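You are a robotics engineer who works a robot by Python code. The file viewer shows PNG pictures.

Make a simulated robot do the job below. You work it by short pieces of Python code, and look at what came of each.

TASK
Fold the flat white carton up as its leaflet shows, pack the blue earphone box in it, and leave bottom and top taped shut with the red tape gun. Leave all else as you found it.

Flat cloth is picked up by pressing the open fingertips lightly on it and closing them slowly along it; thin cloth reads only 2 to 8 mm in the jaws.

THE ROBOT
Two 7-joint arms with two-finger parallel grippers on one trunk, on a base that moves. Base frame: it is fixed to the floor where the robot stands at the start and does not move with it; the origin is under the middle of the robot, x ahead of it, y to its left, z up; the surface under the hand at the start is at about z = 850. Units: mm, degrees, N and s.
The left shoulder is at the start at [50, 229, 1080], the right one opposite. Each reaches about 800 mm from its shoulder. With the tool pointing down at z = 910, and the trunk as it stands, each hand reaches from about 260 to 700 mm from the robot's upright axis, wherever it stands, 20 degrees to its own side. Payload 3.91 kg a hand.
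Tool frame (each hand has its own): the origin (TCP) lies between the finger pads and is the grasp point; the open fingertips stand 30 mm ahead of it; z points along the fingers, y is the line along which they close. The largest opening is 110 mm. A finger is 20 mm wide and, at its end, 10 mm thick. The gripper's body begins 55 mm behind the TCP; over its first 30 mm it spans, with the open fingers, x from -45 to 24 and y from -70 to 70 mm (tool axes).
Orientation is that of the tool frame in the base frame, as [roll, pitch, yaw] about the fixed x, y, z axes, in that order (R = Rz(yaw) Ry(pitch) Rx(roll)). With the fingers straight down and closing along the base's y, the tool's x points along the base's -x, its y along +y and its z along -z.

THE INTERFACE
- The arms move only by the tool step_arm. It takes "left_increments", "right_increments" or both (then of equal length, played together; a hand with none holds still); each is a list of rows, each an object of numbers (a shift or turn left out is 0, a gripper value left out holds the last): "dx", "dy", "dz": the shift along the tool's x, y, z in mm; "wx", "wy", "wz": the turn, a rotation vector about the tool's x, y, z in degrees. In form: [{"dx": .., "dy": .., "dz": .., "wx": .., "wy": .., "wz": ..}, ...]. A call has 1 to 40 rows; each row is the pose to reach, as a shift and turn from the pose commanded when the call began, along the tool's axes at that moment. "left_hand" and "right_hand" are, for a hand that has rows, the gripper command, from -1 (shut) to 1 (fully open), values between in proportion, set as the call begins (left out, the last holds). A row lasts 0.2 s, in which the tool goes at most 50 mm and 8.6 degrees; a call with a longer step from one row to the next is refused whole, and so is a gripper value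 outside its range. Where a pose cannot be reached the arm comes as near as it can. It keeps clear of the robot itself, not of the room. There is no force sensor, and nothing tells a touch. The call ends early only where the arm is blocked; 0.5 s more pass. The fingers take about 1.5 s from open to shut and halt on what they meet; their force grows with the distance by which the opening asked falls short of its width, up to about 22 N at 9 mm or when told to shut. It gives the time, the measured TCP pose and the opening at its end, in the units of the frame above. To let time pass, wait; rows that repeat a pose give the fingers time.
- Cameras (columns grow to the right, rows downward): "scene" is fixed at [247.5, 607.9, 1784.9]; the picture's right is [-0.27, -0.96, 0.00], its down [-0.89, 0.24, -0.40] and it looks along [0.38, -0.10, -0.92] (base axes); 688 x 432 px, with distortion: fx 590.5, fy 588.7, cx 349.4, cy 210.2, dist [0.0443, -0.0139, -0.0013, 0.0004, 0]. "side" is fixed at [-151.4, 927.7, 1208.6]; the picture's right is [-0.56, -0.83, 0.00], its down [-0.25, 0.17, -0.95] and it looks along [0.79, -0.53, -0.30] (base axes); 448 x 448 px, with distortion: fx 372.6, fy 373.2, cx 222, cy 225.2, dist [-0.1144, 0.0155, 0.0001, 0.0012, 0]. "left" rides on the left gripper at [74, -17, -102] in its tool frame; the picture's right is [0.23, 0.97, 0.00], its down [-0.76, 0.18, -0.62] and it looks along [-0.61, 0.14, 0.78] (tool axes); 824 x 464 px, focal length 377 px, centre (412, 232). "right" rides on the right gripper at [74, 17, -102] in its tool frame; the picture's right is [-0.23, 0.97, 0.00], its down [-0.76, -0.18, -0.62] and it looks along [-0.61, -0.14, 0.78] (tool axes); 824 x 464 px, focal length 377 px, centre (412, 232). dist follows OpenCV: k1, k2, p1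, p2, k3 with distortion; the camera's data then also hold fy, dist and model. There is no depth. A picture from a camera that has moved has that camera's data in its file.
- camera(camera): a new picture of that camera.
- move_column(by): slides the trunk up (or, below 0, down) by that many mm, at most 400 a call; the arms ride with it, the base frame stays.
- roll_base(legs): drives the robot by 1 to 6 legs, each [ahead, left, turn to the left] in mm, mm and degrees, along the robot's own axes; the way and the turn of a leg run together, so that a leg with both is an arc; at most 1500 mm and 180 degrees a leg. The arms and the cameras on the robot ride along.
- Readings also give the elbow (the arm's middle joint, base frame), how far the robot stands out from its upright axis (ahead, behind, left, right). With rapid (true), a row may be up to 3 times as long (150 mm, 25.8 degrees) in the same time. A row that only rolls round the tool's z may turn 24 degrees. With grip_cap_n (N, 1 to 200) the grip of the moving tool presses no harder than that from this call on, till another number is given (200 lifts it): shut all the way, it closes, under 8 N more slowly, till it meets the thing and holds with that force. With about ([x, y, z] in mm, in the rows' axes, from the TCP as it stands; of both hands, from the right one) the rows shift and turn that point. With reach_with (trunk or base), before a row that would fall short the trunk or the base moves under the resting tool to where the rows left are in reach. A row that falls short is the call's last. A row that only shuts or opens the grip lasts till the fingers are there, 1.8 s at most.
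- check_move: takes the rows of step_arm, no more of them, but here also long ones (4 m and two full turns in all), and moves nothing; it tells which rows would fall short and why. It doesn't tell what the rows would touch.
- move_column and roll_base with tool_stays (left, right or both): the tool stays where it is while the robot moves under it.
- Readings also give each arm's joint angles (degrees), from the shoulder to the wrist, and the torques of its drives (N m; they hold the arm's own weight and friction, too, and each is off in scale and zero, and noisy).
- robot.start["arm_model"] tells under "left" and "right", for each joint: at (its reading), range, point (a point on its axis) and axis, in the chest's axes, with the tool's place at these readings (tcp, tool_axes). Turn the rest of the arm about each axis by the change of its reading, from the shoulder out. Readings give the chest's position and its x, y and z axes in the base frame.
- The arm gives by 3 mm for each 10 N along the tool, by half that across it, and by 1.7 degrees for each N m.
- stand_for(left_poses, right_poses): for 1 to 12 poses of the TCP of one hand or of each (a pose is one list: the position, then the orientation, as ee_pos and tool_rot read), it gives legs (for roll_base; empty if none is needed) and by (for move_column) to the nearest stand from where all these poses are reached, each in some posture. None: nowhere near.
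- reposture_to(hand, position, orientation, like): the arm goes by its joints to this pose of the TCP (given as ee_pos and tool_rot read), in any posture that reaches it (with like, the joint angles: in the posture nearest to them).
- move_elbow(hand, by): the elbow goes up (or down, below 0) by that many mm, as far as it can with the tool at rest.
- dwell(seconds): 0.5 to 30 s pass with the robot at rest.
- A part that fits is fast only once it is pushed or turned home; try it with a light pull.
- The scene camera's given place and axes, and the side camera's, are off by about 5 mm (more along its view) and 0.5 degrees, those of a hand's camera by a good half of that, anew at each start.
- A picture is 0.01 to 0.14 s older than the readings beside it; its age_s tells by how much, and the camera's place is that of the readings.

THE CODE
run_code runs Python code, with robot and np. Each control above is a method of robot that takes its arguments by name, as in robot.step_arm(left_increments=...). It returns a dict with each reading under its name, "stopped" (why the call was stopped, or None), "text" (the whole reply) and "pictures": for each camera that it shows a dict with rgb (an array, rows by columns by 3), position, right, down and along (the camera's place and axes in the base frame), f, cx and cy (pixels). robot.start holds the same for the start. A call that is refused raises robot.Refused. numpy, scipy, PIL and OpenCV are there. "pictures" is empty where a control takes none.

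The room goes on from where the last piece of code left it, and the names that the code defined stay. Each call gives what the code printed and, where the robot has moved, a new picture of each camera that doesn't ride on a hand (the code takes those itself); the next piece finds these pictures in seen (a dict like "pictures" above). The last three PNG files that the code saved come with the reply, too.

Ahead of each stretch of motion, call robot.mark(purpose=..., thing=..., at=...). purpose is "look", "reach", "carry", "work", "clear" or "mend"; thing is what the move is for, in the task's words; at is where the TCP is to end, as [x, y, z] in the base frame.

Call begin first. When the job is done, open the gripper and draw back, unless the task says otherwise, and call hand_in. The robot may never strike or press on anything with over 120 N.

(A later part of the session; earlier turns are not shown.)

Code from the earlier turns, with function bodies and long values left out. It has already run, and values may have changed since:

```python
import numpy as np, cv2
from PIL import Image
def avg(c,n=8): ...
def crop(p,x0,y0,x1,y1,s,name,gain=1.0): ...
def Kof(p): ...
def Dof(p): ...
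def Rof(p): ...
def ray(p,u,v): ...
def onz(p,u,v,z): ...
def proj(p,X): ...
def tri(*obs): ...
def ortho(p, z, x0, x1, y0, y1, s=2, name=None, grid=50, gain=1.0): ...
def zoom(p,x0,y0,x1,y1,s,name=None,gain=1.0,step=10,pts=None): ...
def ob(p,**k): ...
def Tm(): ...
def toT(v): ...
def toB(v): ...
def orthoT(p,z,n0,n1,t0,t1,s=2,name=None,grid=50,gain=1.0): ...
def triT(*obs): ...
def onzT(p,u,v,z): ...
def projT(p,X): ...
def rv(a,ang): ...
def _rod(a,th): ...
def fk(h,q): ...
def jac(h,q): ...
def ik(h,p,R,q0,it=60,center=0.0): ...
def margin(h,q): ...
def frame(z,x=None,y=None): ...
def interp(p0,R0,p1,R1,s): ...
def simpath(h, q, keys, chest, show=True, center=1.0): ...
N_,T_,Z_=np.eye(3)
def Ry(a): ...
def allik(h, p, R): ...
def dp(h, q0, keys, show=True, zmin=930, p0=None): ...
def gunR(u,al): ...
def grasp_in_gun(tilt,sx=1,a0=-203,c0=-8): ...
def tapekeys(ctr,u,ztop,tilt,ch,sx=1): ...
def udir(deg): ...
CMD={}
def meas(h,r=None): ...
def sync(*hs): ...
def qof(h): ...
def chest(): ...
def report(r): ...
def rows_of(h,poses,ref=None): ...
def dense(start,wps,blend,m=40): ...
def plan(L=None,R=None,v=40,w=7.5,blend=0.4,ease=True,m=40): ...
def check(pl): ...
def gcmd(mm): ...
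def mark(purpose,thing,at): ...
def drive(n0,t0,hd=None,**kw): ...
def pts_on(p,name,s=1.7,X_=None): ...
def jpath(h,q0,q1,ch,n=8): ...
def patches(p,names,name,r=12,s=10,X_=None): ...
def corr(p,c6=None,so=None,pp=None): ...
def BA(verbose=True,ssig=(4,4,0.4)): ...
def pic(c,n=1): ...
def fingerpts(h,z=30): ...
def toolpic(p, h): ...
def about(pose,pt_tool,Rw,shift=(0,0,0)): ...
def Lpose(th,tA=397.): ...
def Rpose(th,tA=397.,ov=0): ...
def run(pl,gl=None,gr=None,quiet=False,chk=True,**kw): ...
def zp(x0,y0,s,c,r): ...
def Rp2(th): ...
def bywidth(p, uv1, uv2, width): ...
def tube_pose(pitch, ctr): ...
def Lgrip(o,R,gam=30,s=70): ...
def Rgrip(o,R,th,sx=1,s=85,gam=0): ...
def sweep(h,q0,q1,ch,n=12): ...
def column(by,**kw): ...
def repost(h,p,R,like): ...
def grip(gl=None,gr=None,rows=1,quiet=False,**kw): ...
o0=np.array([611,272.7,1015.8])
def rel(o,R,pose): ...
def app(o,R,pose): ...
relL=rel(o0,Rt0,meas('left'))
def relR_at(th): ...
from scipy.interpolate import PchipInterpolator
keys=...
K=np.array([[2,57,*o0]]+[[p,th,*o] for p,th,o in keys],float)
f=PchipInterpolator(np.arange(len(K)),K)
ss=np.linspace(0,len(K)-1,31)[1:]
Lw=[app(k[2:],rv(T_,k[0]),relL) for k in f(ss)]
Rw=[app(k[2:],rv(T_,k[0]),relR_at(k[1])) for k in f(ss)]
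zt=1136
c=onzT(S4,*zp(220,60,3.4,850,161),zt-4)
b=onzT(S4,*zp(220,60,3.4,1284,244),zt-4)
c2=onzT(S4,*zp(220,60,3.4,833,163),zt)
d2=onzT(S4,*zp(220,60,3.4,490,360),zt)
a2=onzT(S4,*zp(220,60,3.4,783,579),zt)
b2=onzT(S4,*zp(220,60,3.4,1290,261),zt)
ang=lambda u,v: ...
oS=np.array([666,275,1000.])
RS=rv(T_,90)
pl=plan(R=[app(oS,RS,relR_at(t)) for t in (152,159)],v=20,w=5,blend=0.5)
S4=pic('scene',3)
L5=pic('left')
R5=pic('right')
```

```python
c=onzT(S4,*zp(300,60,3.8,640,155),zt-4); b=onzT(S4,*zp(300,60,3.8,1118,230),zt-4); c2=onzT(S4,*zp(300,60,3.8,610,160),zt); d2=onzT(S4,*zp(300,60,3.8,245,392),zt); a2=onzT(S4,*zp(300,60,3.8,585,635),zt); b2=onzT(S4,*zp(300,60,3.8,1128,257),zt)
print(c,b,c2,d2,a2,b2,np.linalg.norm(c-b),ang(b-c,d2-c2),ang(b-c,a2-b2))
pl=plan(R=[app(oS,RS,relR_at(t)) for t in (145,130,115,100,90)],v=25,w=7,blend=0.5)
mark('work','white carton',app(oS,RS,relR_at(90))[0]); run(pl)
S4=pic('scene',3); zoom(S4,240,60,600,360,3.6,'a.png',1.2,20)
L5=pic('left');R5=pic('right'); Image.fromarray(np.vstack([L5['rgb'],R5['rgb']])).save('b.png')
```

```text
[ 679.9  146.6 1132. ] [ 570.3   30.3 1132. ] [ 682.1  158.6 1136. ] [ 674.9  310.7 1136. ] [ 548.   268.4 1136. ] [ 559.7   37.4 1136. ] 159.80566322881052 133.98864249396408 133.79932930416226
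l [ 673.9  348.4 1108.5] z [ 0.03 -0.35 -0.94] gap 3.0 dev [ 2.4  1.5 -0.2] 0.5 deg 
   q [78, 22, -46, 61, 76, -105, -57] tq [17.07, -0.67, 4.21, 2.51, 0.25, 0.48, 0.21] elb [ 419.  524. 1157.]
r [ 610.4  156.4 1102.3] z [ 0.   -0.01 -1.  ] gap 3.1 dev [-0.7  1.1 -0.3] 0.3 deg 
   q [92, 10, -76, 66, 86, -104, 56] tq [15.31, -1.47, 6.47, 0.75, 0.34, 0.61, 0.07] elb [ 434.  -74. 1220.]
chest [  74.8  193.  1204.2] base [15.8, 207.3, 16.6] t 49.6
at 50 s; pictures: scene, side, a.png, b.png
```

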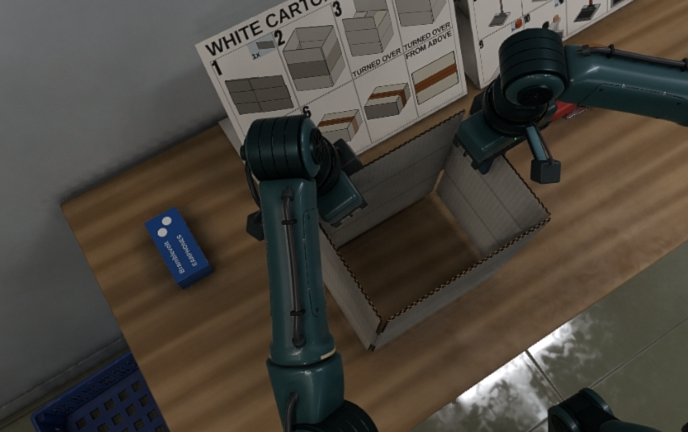

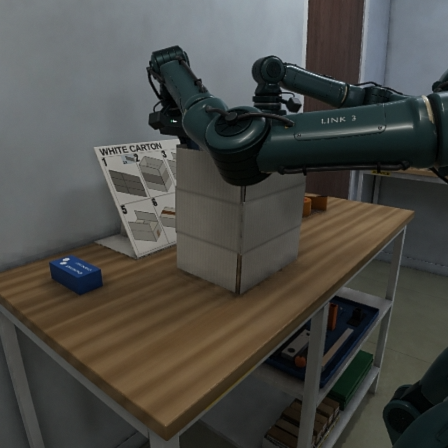

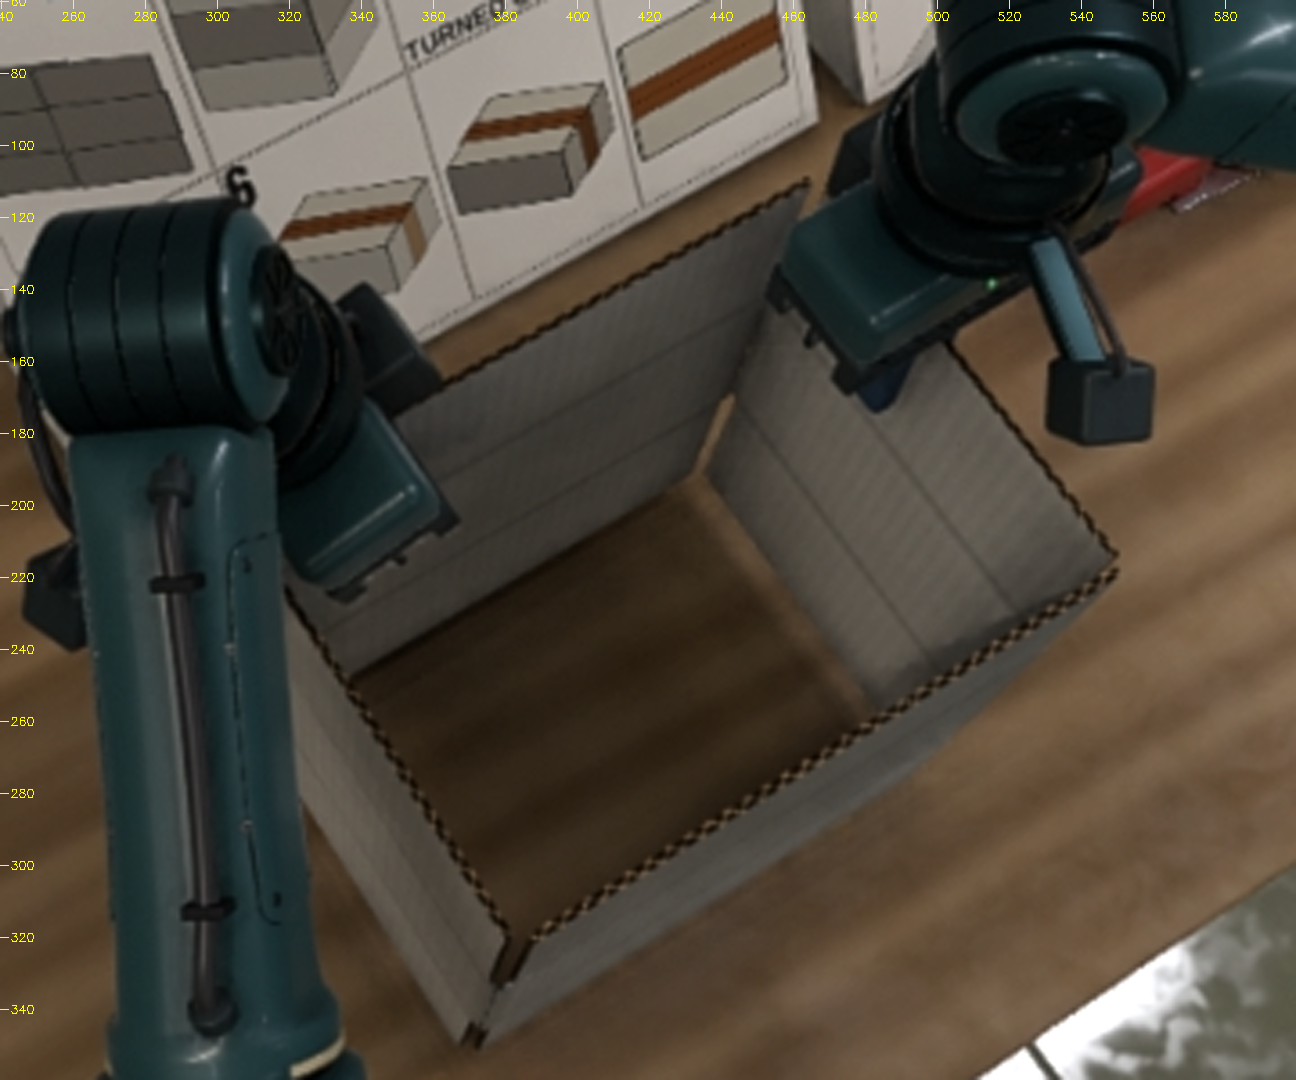

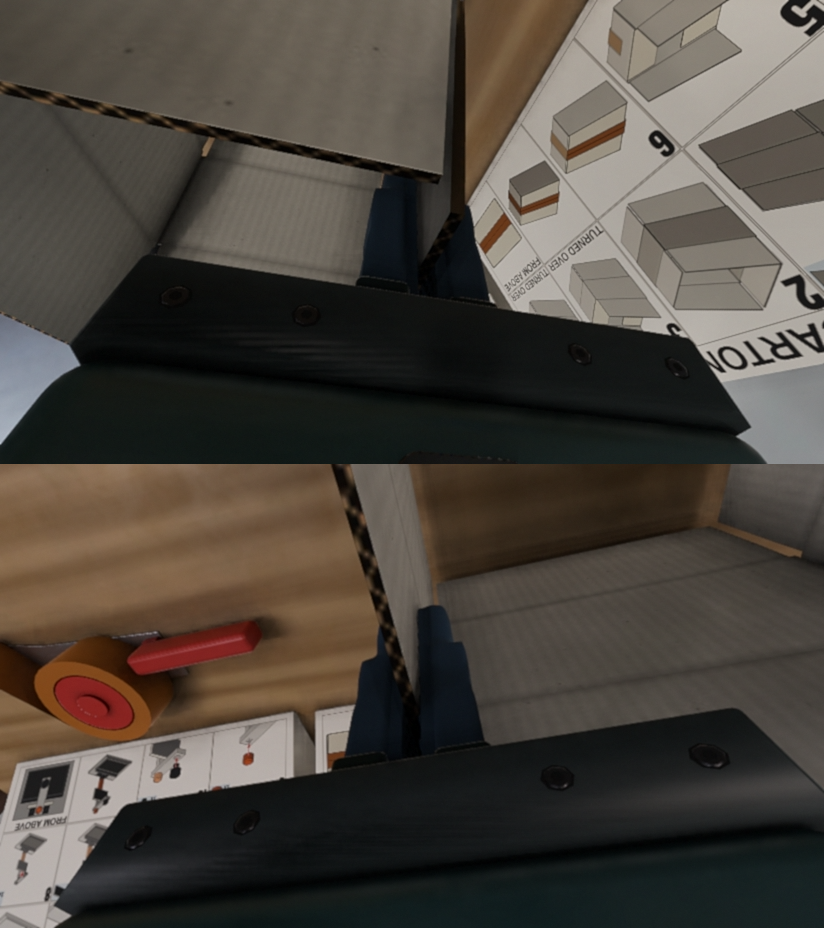

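```python
D7=pic('side',3); zoom(D7,165,130,320,305,6,'a.png',1.6)
Image.fromarray(R5['rgb']).resize((1648,928),Image.BICUBIC).save('b.png')
```

```text
at 50 s; pictures: a.png, b.png
```

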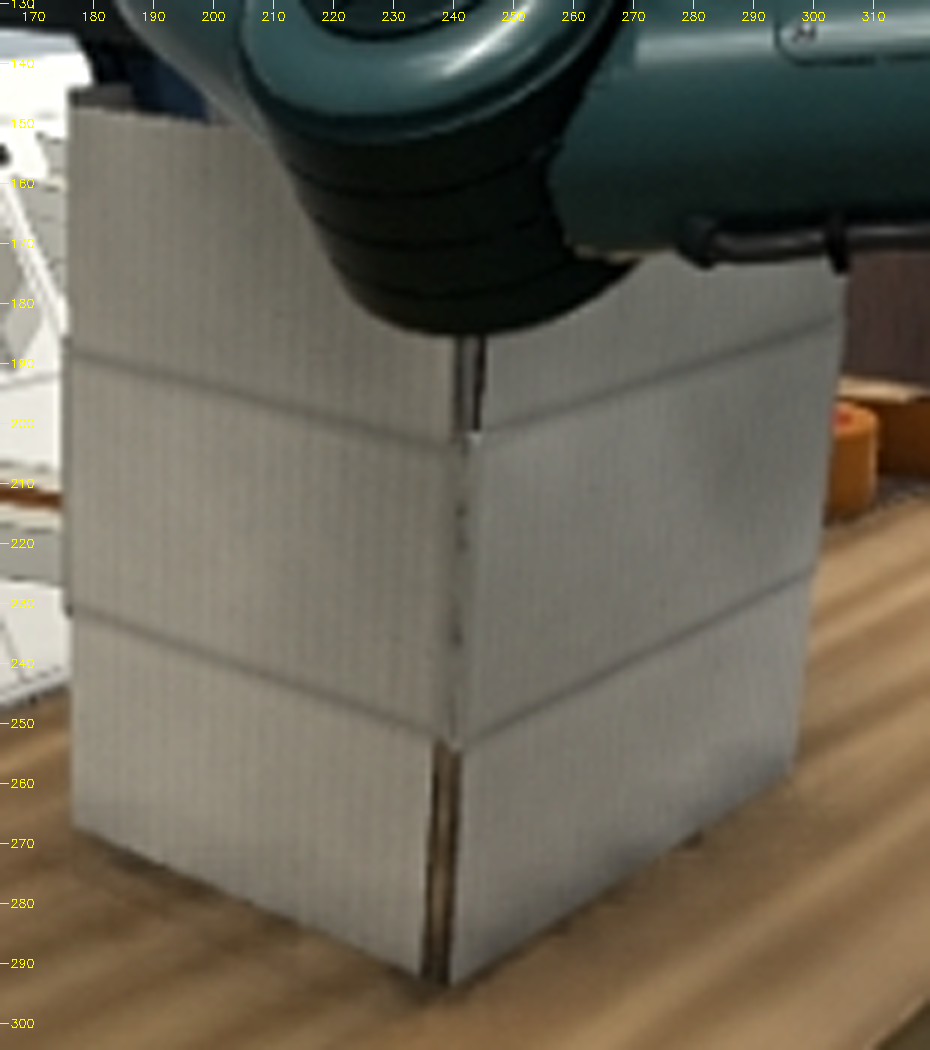

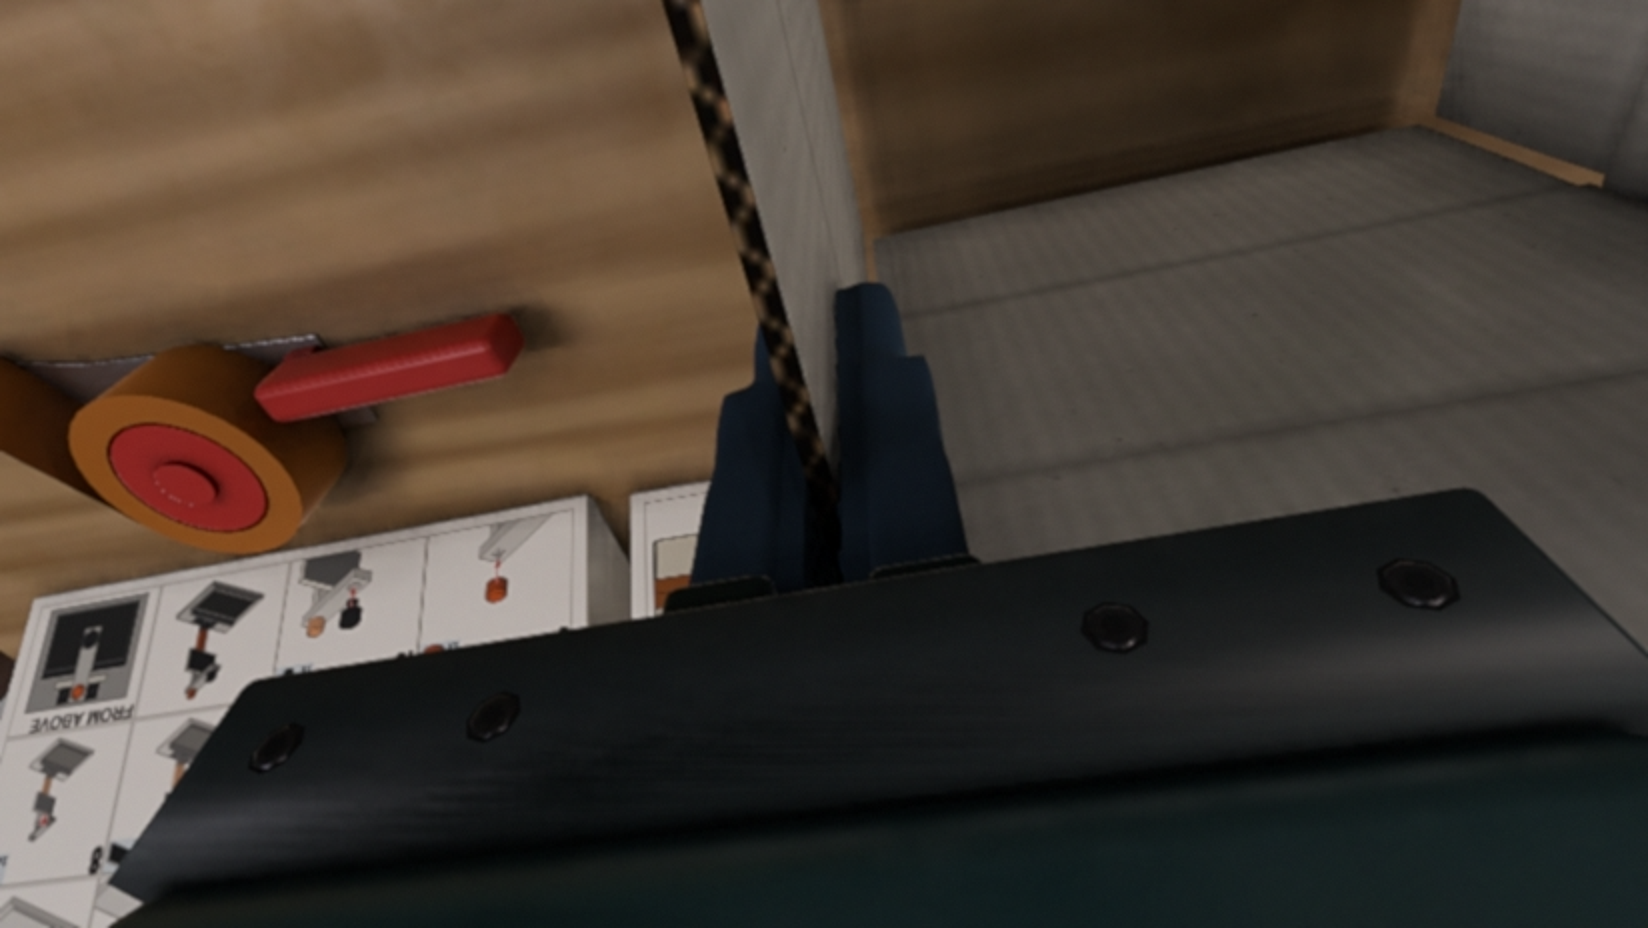

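```python
print('near long bottom-left',triT((S4,*zp(240,60,3.6,478,1048)),(D7,*zp(165,130,6,450,985))))
print('short bottom-near',triT((S4,*zp(240,60,3.6,462,1043)),(D7,*zp(165,130,6,420,978))))
print('crease',triT((S4,*zp(240,60,3.6,505,985)),(D7,*zp(165,130,6,482,432))))
for nm,uv in (('short far',(72,826)),('long right',(794,768))):
    o,d=ray(corr(D7),*zp(165,130,6,*uv)); o=toT(o);d=toT(d)
    k,val=(0,668) if nm=='short far' else (1,158); print(nm,o+d*(val-o[k])/d[k])
for nm,uv in (('near top L',(528,940)),('near top R',(1116,572)),('far top R',(808,182)),('far top',(445,385))): print(nm,onzT(S4,*zp(240,60,3.6,*uv),1136))
```

```text
near long bottom-left (array([509.8, 391.3, 851.5]), [0.7, 0.7])
short bottom-near (array([516.2, 397.1, 854.3]), [0.8, 0.8])
crease (array([ 501.3,  395.4, 1041.9]), [1.7, 1.7])
short far [668.         407.6668862  869.41447808]
long right [504.7990995  158.         854.83980429]
near top L [ 498.5  397.4 1136. ]
near top R [ 495.6  166.9 1136. ]
far top R [ 669.3  161.9 1136. ]
far top [ 671.1  314.5 1136. ]
at 50 s; pictures: none, as the robot has not moved
```

```python
def turn(pose,c,Rw,shift=(0,0,0)): c=np.array(c,float); return c+Rw@(pose[0]-c)+np.array(shift,float),Rw@pose[1]
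# the foot is further out than the top: swing the foot toward the robot
Rw=rv(T_,2.6); print(Rw@np.array([8.5,0,-190.]), Rw@np.array([-172,0,0.]))
l=turn(CMD['left'],(671,275,1108),Rw,(0,0,-12)); r_=turn(CMD['right'],(671,275,1108),Rw,(0,0,-12))
mark('carry','white carton',l[0]); run(plan(L=[l],R=[r_],v=6,w=2))
mark('clear','white carton',l[0]); grip(gl=30,gr=30)
S5=pic('scene',3); zoom(S5,240,60,600,360,3.6,'a.png',1.2,20); D7=pic('side',3); zoom(D7,165,130,320,305,6,'b.png',1.6)
```

```text
[-1.27717901e-01  0.00000000e+00 -1.90189994e+02] [-171.822938      0.            7.80243396]
l [ 671.6  346.5 1097.7] z [-0.01 -0.35 -0.94] gap 3.0 dev [ 0.  -0.5  1. ] 0.3 deg 
   q [78, 22, -46, 59, 77, -106, -57] tq [17.09, -0.31, 4.08, 2.35, 0.21, 0.31, 0.05] elb [ 419.  520. 1154.]
r [ 611.4  155.8 1093.6] z [-0.04 -0.01 -1.  ] gap 3.1 dev [0.6 0.5 0.2] 0.3 deg 
   q [91, 9, -76, 64, 87, -105, 55] tq [15.62, -0.8, 5.77, 0.04, 0.11, 0.33, 0.06] elb [ 431.  -70. 1215.]
chest [  74.7  192.8 1204.2] base [15.8, 207.3, 16.6] t 50.9
gaps 30.2 30.1 None
at 52 s; pictures: scene, side, a.png, b.png
```

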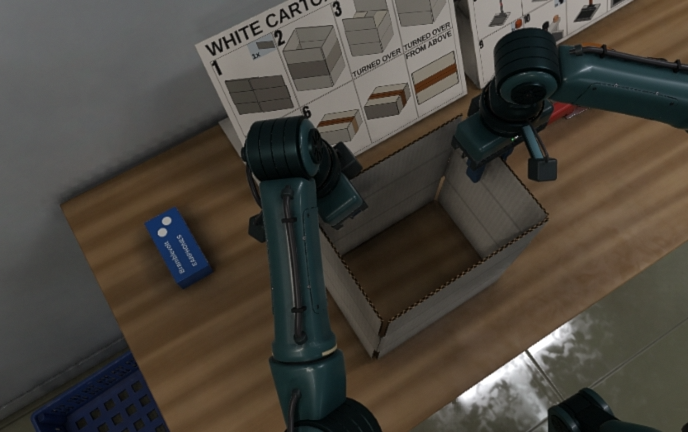

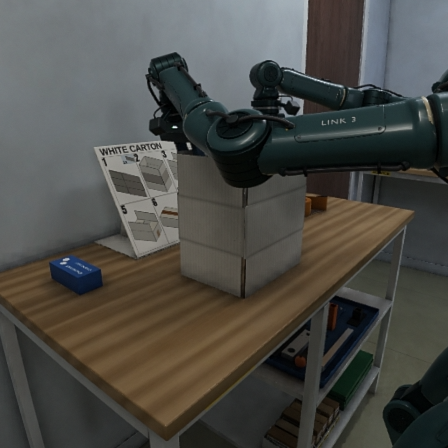

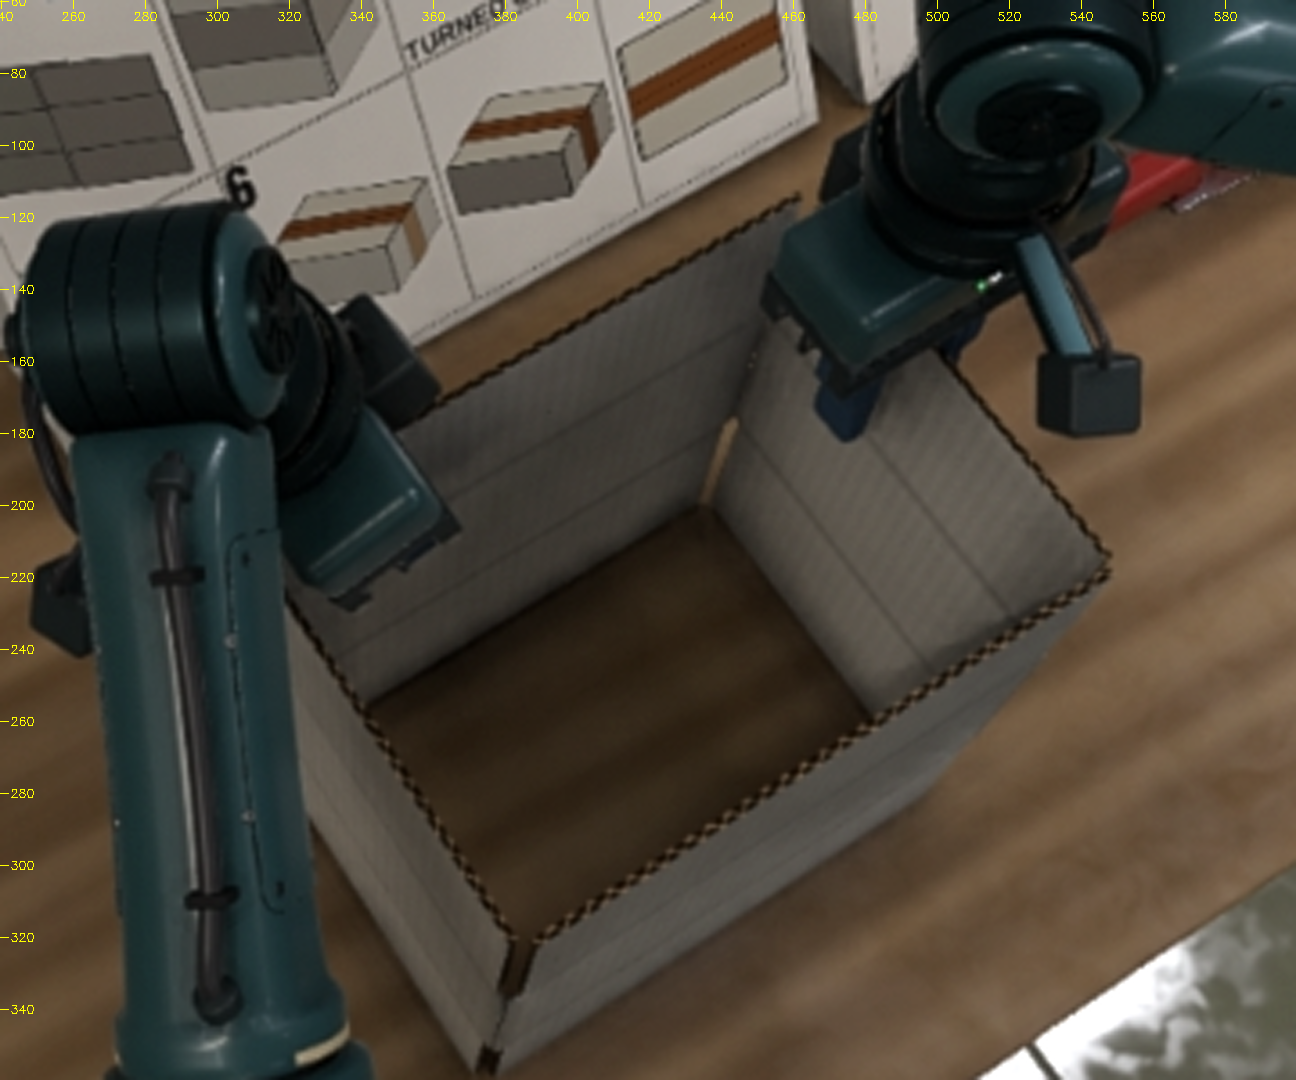

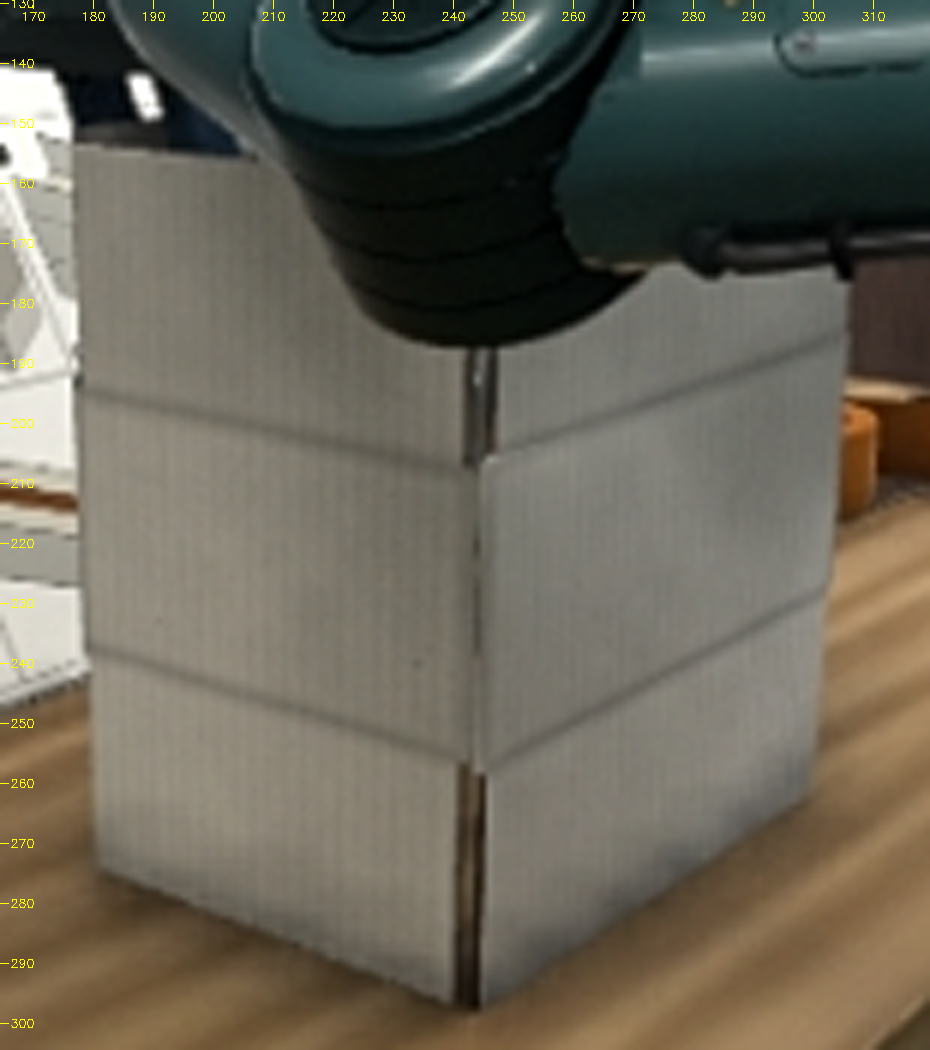

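```python
print('near long bottom-left',triT((S5,*zp(240,60,3.6,497,1073)),(D7,*zp(165,130,6,481,1010))))
print('crease',triT((S5,*zp(240,60,3.6,520,993)),(D7,*zp(165,130,6,497,456))))
for nm,uv in (('near top L',(537,943)),('near top R',(1110,572)),('far top R',(800,197)),('far top',(440,400))): print(nm,onzT(S5,*zp(240,60,3.6,*uv),1119.5))
for nm,uv in (('shortR near',(1110,556)),('shortR mid',(945,358)),('shortL near',(515,938)),('shortL mid',(288,600))): print(nm,onzT(S5,*zp(240,60,3.6,*uv),1116))
L6=pic('left');R6=pic('right'); Image.fromarray(np.vstack([L6['rgb'],R6['rgb']])).save('b.png')
```

```text
near long bottom-left (array([497.5, 389.8, 845.8]), [0.2, 0.2])
crease (array([ 497.5,  391.6, 1034.3]), [1.2, 1.2])
near top L [ 498.5  392.6 1119.5]
near top R [ 498.9  159.8 1119.5]
far top R [ 672.4  159.2 1119.5]
far top [ 673.8  314.1 1119.5]
shortR near [ 503.9  154.1 1116. ]
shortR mid [ 593.4  154.  1116. ]
shortL near [ 504.   396.9 1116. ]
shortL mid [ 639.8  397.2 1116. ]
at 52 s; pictures: b.png
```

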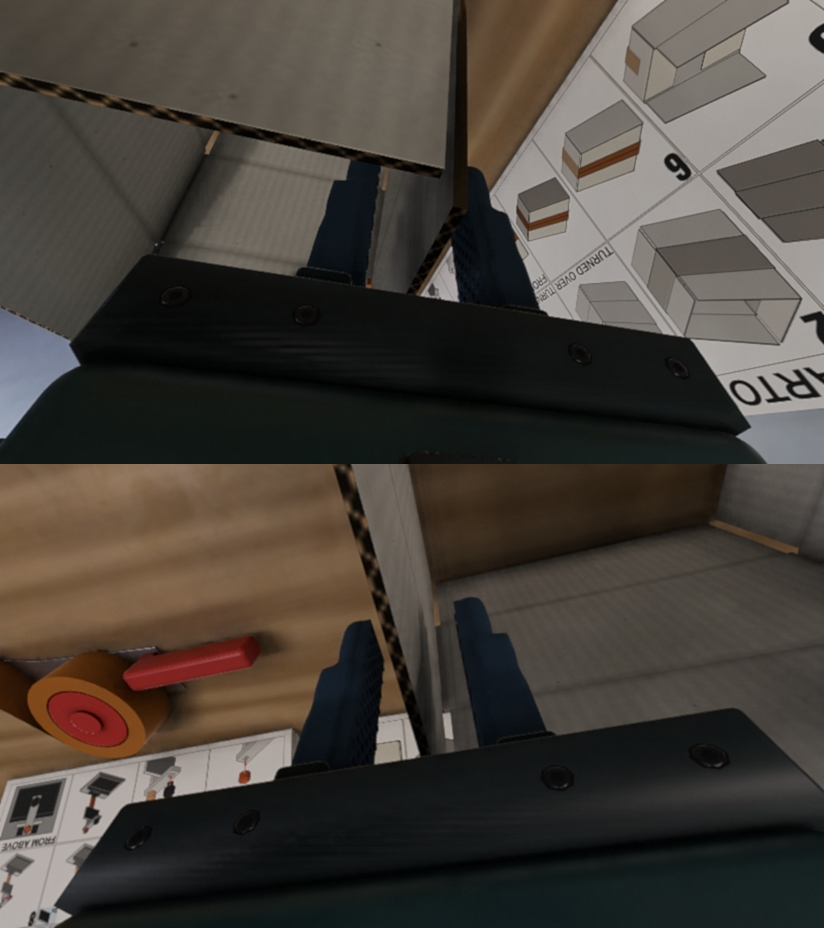

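```python
BX=dict(n=585.7,t=275.2,zs=1031.)
def shortpose(s,phi,r=72,tilt=10,back=0,bx=None):
    bx=bx or BX; out=s*T_; R=rv(N_,-s*tilt)@frame(-Z_,x=out); a=np.radians(phi)
    H=np.array([bx['n'],bx['t']+s*120,bx['zs']-1]); e=-out*np.sin(a)+Z_*np.cos(a); nr=out*np.cos(a)+Z_*np.sin(a)
    if phi<=90-tilt: return H+r*e+(3+back)*nr-R@np.array([-10,0,30]),R
    return H+(r-20)*e+(3+back)*nr-R@np.array([10,0,30]),R
l0=CMD['left'];r0=CMD['right']
ls=shortpose(1,0,back=10); rs=shortpose(-1,0,back=10)
Lw=[(l0[0]-l0[1][:,2]*72,l0[1]),(ls[0]+[0,4,38],ls[1]),ls]
Rw=[(r0[0]+[0,0,70],r0[1]),(rs[0]+[0,-6,38],rs[1]),rs]
pl=plan(L=Lw,R=Rw,v=30,w=8,blend=[0.15,0.4])
mark('reach','white carton',ls[0]); run(pl,gl=44,gr=44)
ph=[0,15,30,45,60,80,95]
pl=plan(L=[shortpose(1,p) for p in ph],R=[shortpose(-1,p) for p in ph],v=14,blend=0.4)
mark('work','white carton',shortpose(1,95)[0]); run(pl)
S5=pic('scene',3); zoom(S5,240,60,600,360,3.6,'a.png',1.2,20)
L6=pic('left');R6=pic('right'); Image.fromarray(np.vstack([L6['rgb'],R6['rgb']])).save('b.png')
```

```text
l [ 584.9  424.4 1129. ] z [ 0.   -0.17 -0.98] gap 44.3 dev [-0.8  1.1 -0.8] 0.2 deg 
   q [93, 46, -74, 86, 98, -102, -47] tq [14.06, -0.19, 5.37, -0.05, 0.01, 0.07, 0.02] elb [ 358.  628. 1222.]
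r [ 586.   127.2 1130.3] z [-0.    0.17 -0.98] gap 44.3 dev [0.3 0.1 0.5] 0.2 deg 
   q [93, 21, -73, 79, 95, -100, -31] tq [14.67, -0.06, 6.08, -0.8, -0.1, 0.26, 0.26] elb [ 415. -137. 1224.]
chest [  74.7  192.8 1204.5] base [15.8, 207.2, 16.6] t 55.4
l [ 585.2  337.  1062.5] z [ 0.   -0.17 -0.99] gap 44.3 dev [-0.5 -1.5  2.8] 0.3 deg 
   q [87, 37, -77, 89, 94, -93, -37] tq [12.62, -0.46, 4.81, 0.78, 0.06, 0.31, -0.08] elb [ 387.  591. 1194.]
r [ 585.   212.9 1063.1] z [ 0.    0.17 -0.99] gap 44.0 dev [-0.7  1.   3.4] 0.2 deg 
   q [89, 10, -78, 73, 90, -92, -27] tq [12.48, -0.7, 5.25, 0.12, -0.05, 0.6, 0.24] elb [ 431.  -73. 1200.]
chest [  74.9  190.4 1200.1] base [15.8, 207.3, 16.6] t 58.1
at 58 s; pictures: scene, side, a.png, b.png
```

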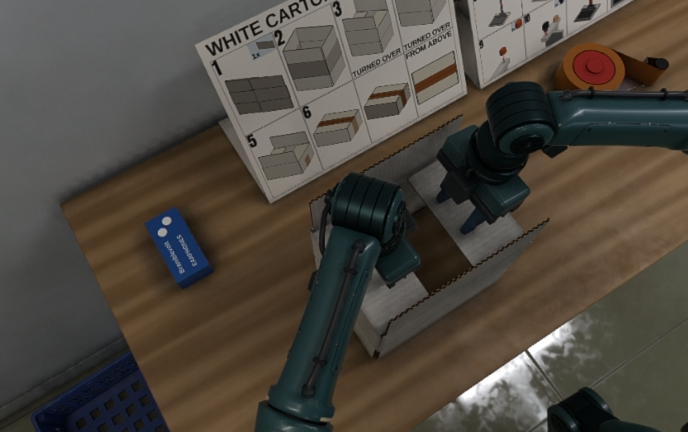

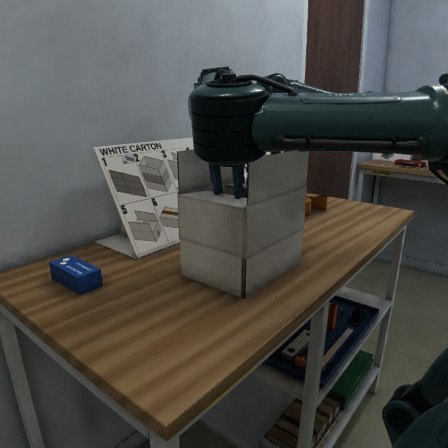

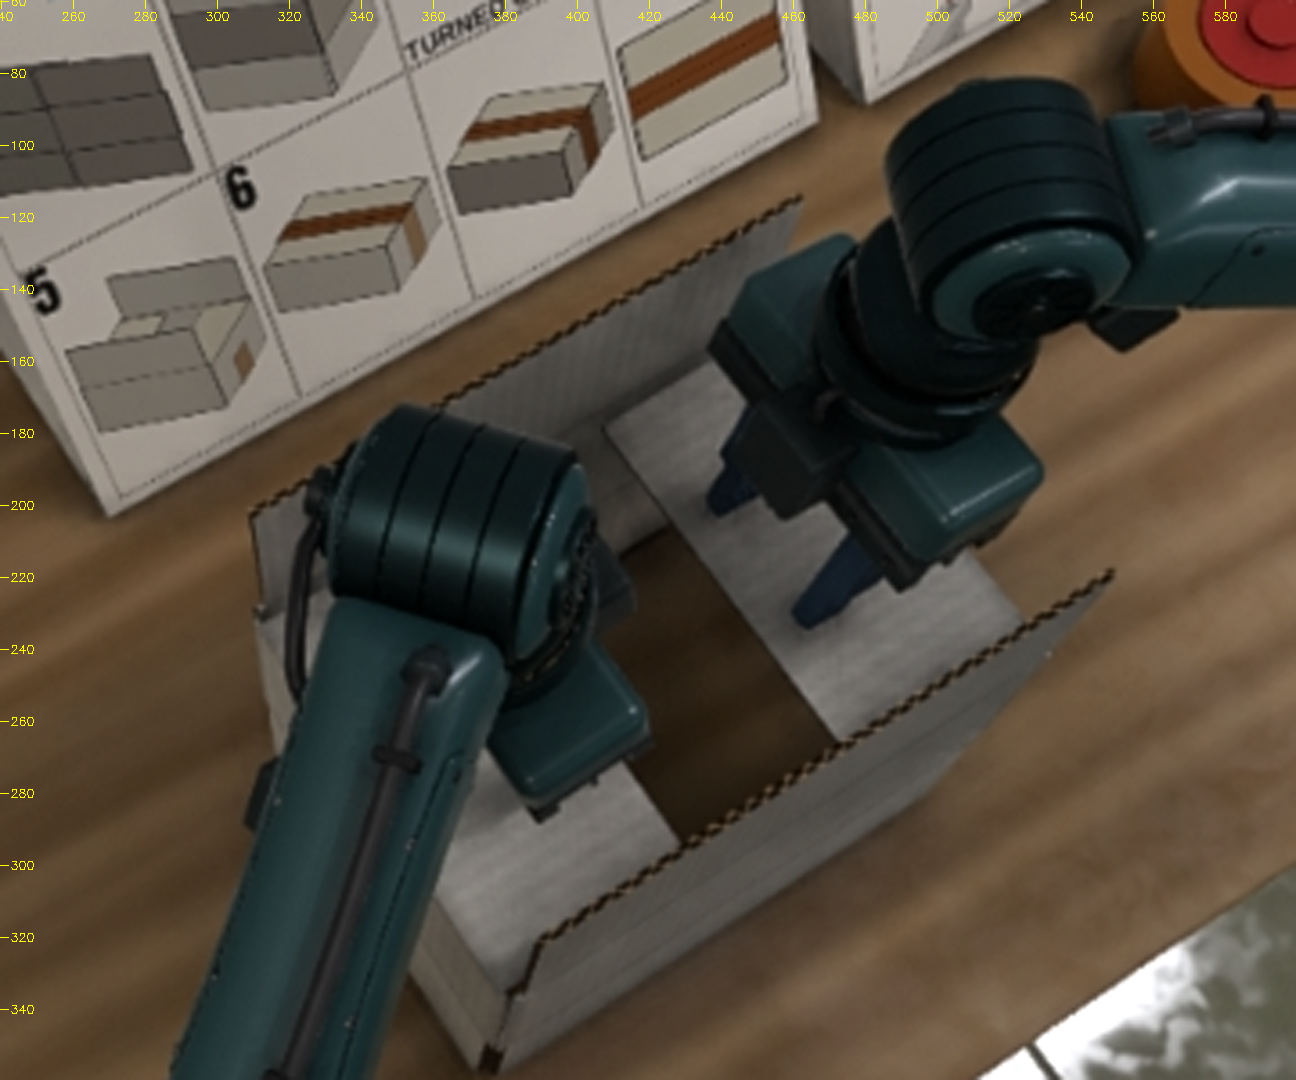

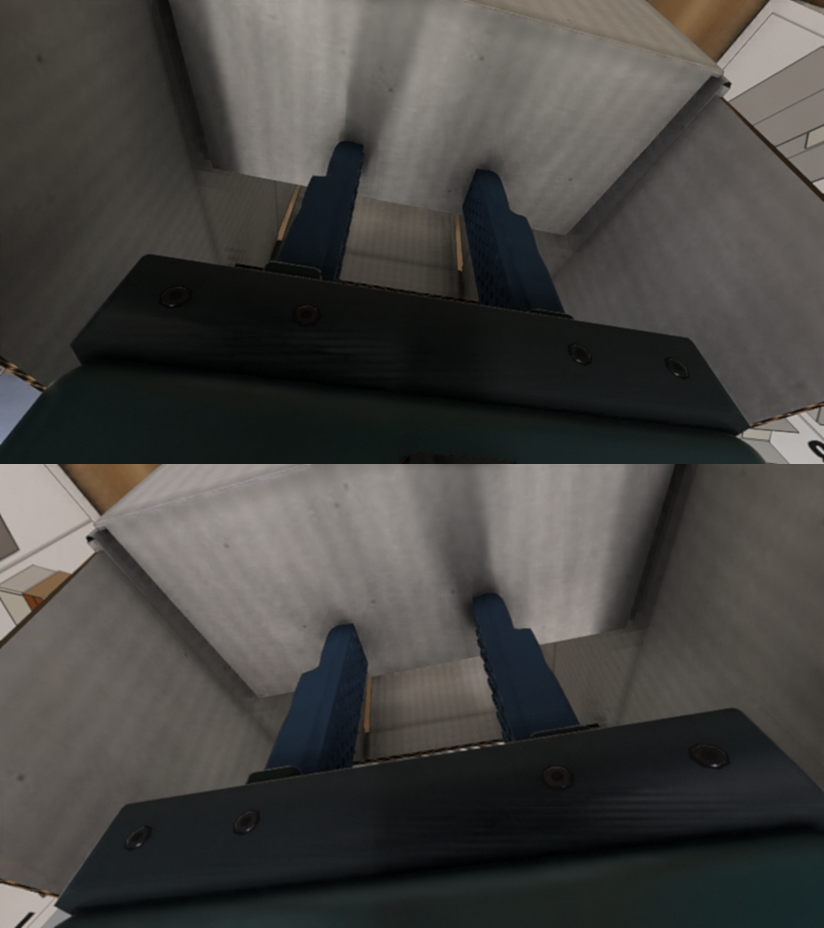

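```python
print('R flap far tip',triT((S5,*zp(240,60,3.6,605,428)),(R6,258,233)),'L flap near tip?',onzT(L6,213,168,1031),onzT(L6,569,235,1031),'L root',onzT(L6,717,77,1033))
pl=plan(L=[shortpose(1,p) for p in (103,110)],R=[shortpose(-1,p) for p in (103,110)],v=6,blend=0.4)
mark('work','white carton',shortpose(1,110)[0]); run(pl)
S5=pic('scene',3); zoom(S5,240,60,600,360,3.6,'a.png',1.2,20)
L6=pic('left');R6=pic('right'); Image.fromarray(np.vstack([L6['rgb'],R6['rgb']])).save('b.png')
```

```text
R flap far tip (array([ 664.4,  239.3, 1028.9]), [0.2, 0.2]) L flap near tip? [ 505.2  314.1 1031. ] [ 662.9  314.1 1031. ] L root [ 666.6  393.6 1033. ]
l [ 585.5  338.9 1048.6] z [ 0.   -0.18 -0.98] gap 43.9 dev [-0.2 -1.8  2.3] 0.2 deg 
   q [85, 38, -78, 89, 92, -91, -38] tq [12.98, 0.87, 4.74, 0.3, -0.22, 0.1, -0.04] elb [ 386.  595. 1188.]
r [ 584.9  210.8 1049.5] z [ 0.    0.18 -0.98] gap 44.0 dev [-0.8  1.1  3.2] 0.1 deg 
   q [87, 10, -79, 74, 89, -90, -27] tq [13.31, -0.9, 4.97, -0.23, 0.0, 0.23, 0.24] elb [ 433.  -77. 1192.]
chest [  74.5  191.9 1206. ] base [15.8, 207.2, 16.6] t 59.2
at 59 s; pictures: scene, side, a.png, b.png
```

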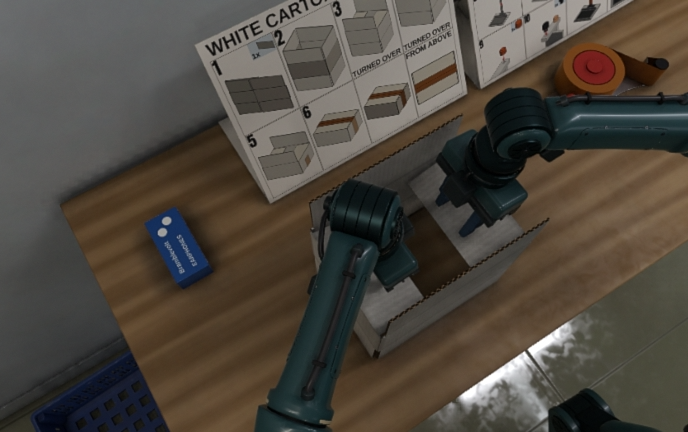

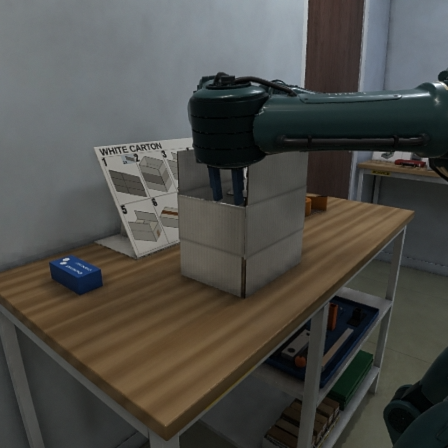

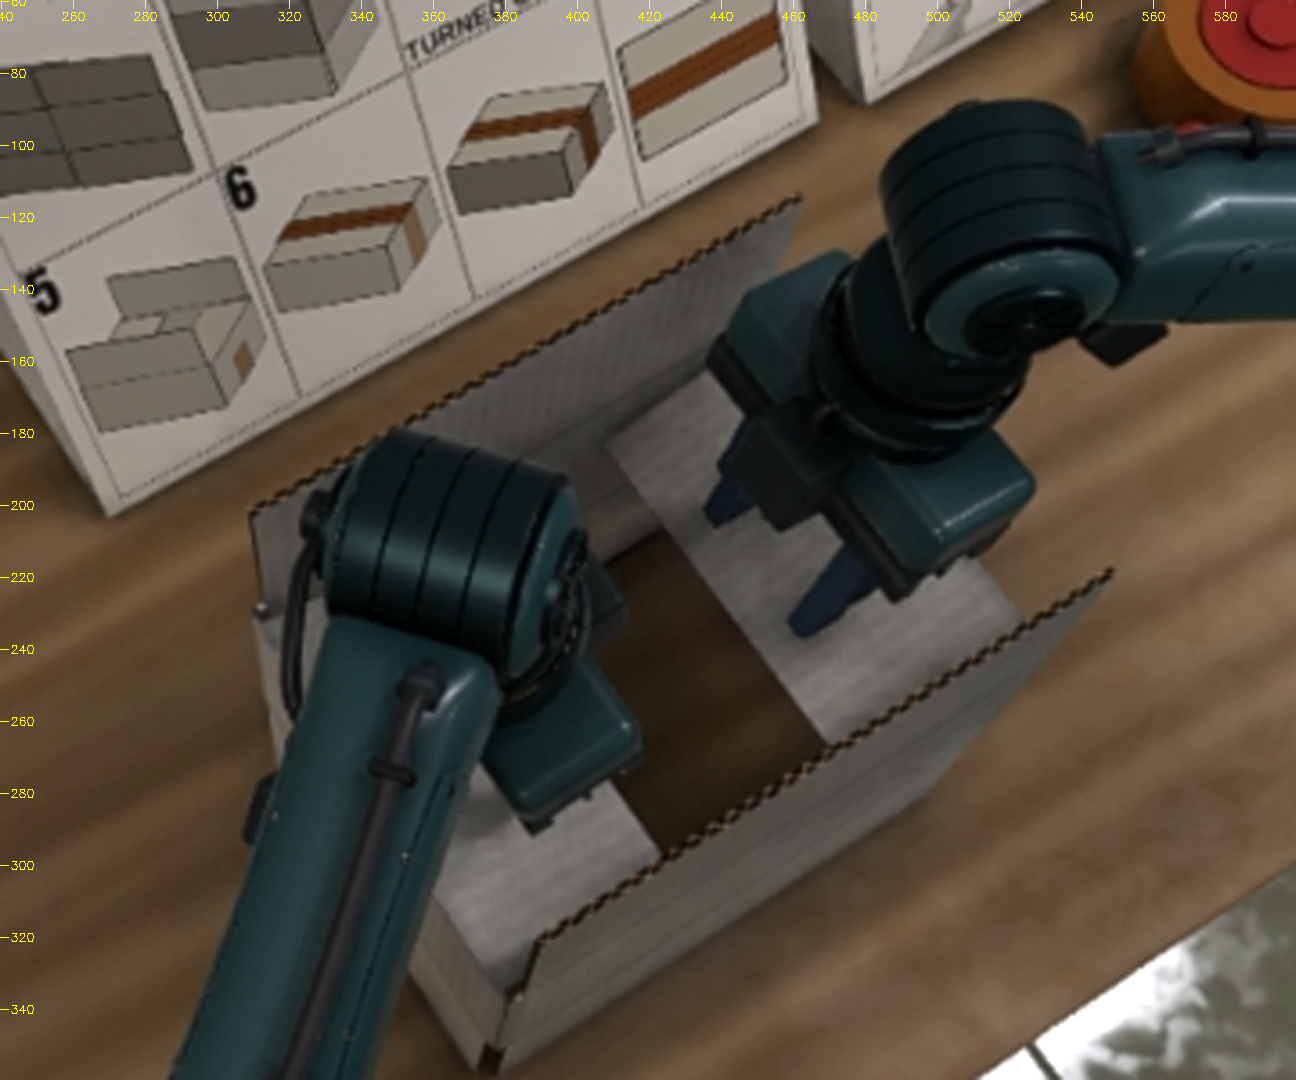

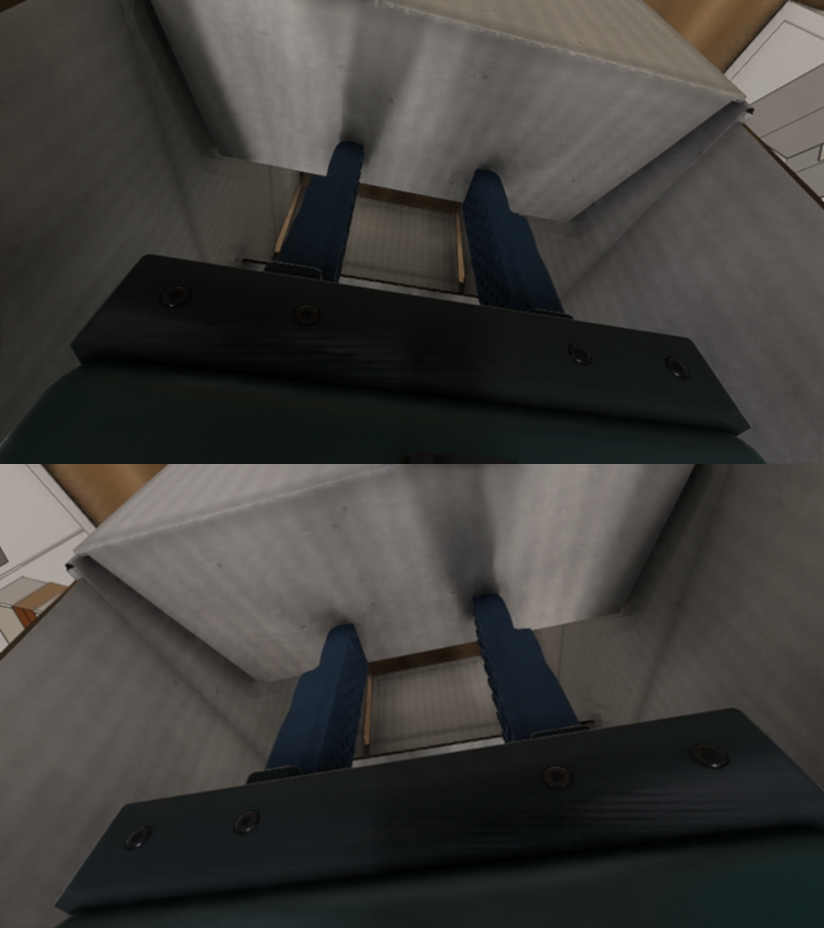

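```python
print('R flap far tip',triT((S5,*zp(240,60,3.6,607,446)),(R6,256,218)))
pl=plan(L=[shortpose(1,p) for p in (95,80,65)],R=[shortpose(-1,p) for p in (95,80,65)],v=14,blend=0.4)
mark('clear','white carton',shortpose(1,65)[0]); run(pl)
S5=pic('scene',3); zoom(S5,240,60,600,360,3.6,'a.png',1.2,20)
L6=pic('left');R6=pic('right'); Image.fromarray(np.vstack([L6['rgb'],R6['rgb']])).save('b.png')
```

```text
R flap far tip (array([ 665.4,  235.2, 1008. ]), [0.7, 0.7])
l [ 585.3  345.7 1090. ] z [ 0.   -0.17 -0.98] gap 44.0 dev [-0.4 -0.6 -1. ] 0.1 deg 
   q [89, 38, -76, 88, 95, -96, -38] tq [15.16, -0.57, 5.55, 0.19, 0.08, 0.05, 0.0] elb [ 387.  593. 1205.]
r [ 586.4  202.9 1089.7] z [-0.    0.17 -0.98] gap 44.0 dev [ 0.7 -1.3 -1.3] 0.0 deg 
   q [90, 11, -76, 74, 91, -94, -27] tq [15.36, -1.19, 5.57, -0.43, -0.13, 0.27, 0.17] elb [ 430.  -76. 1214.]
chest [  75.  192. 1206.] base [15.8, 207.2, 16.6] t 60.7
at 61 s; pictures: scene, side, a.png, b.png
```

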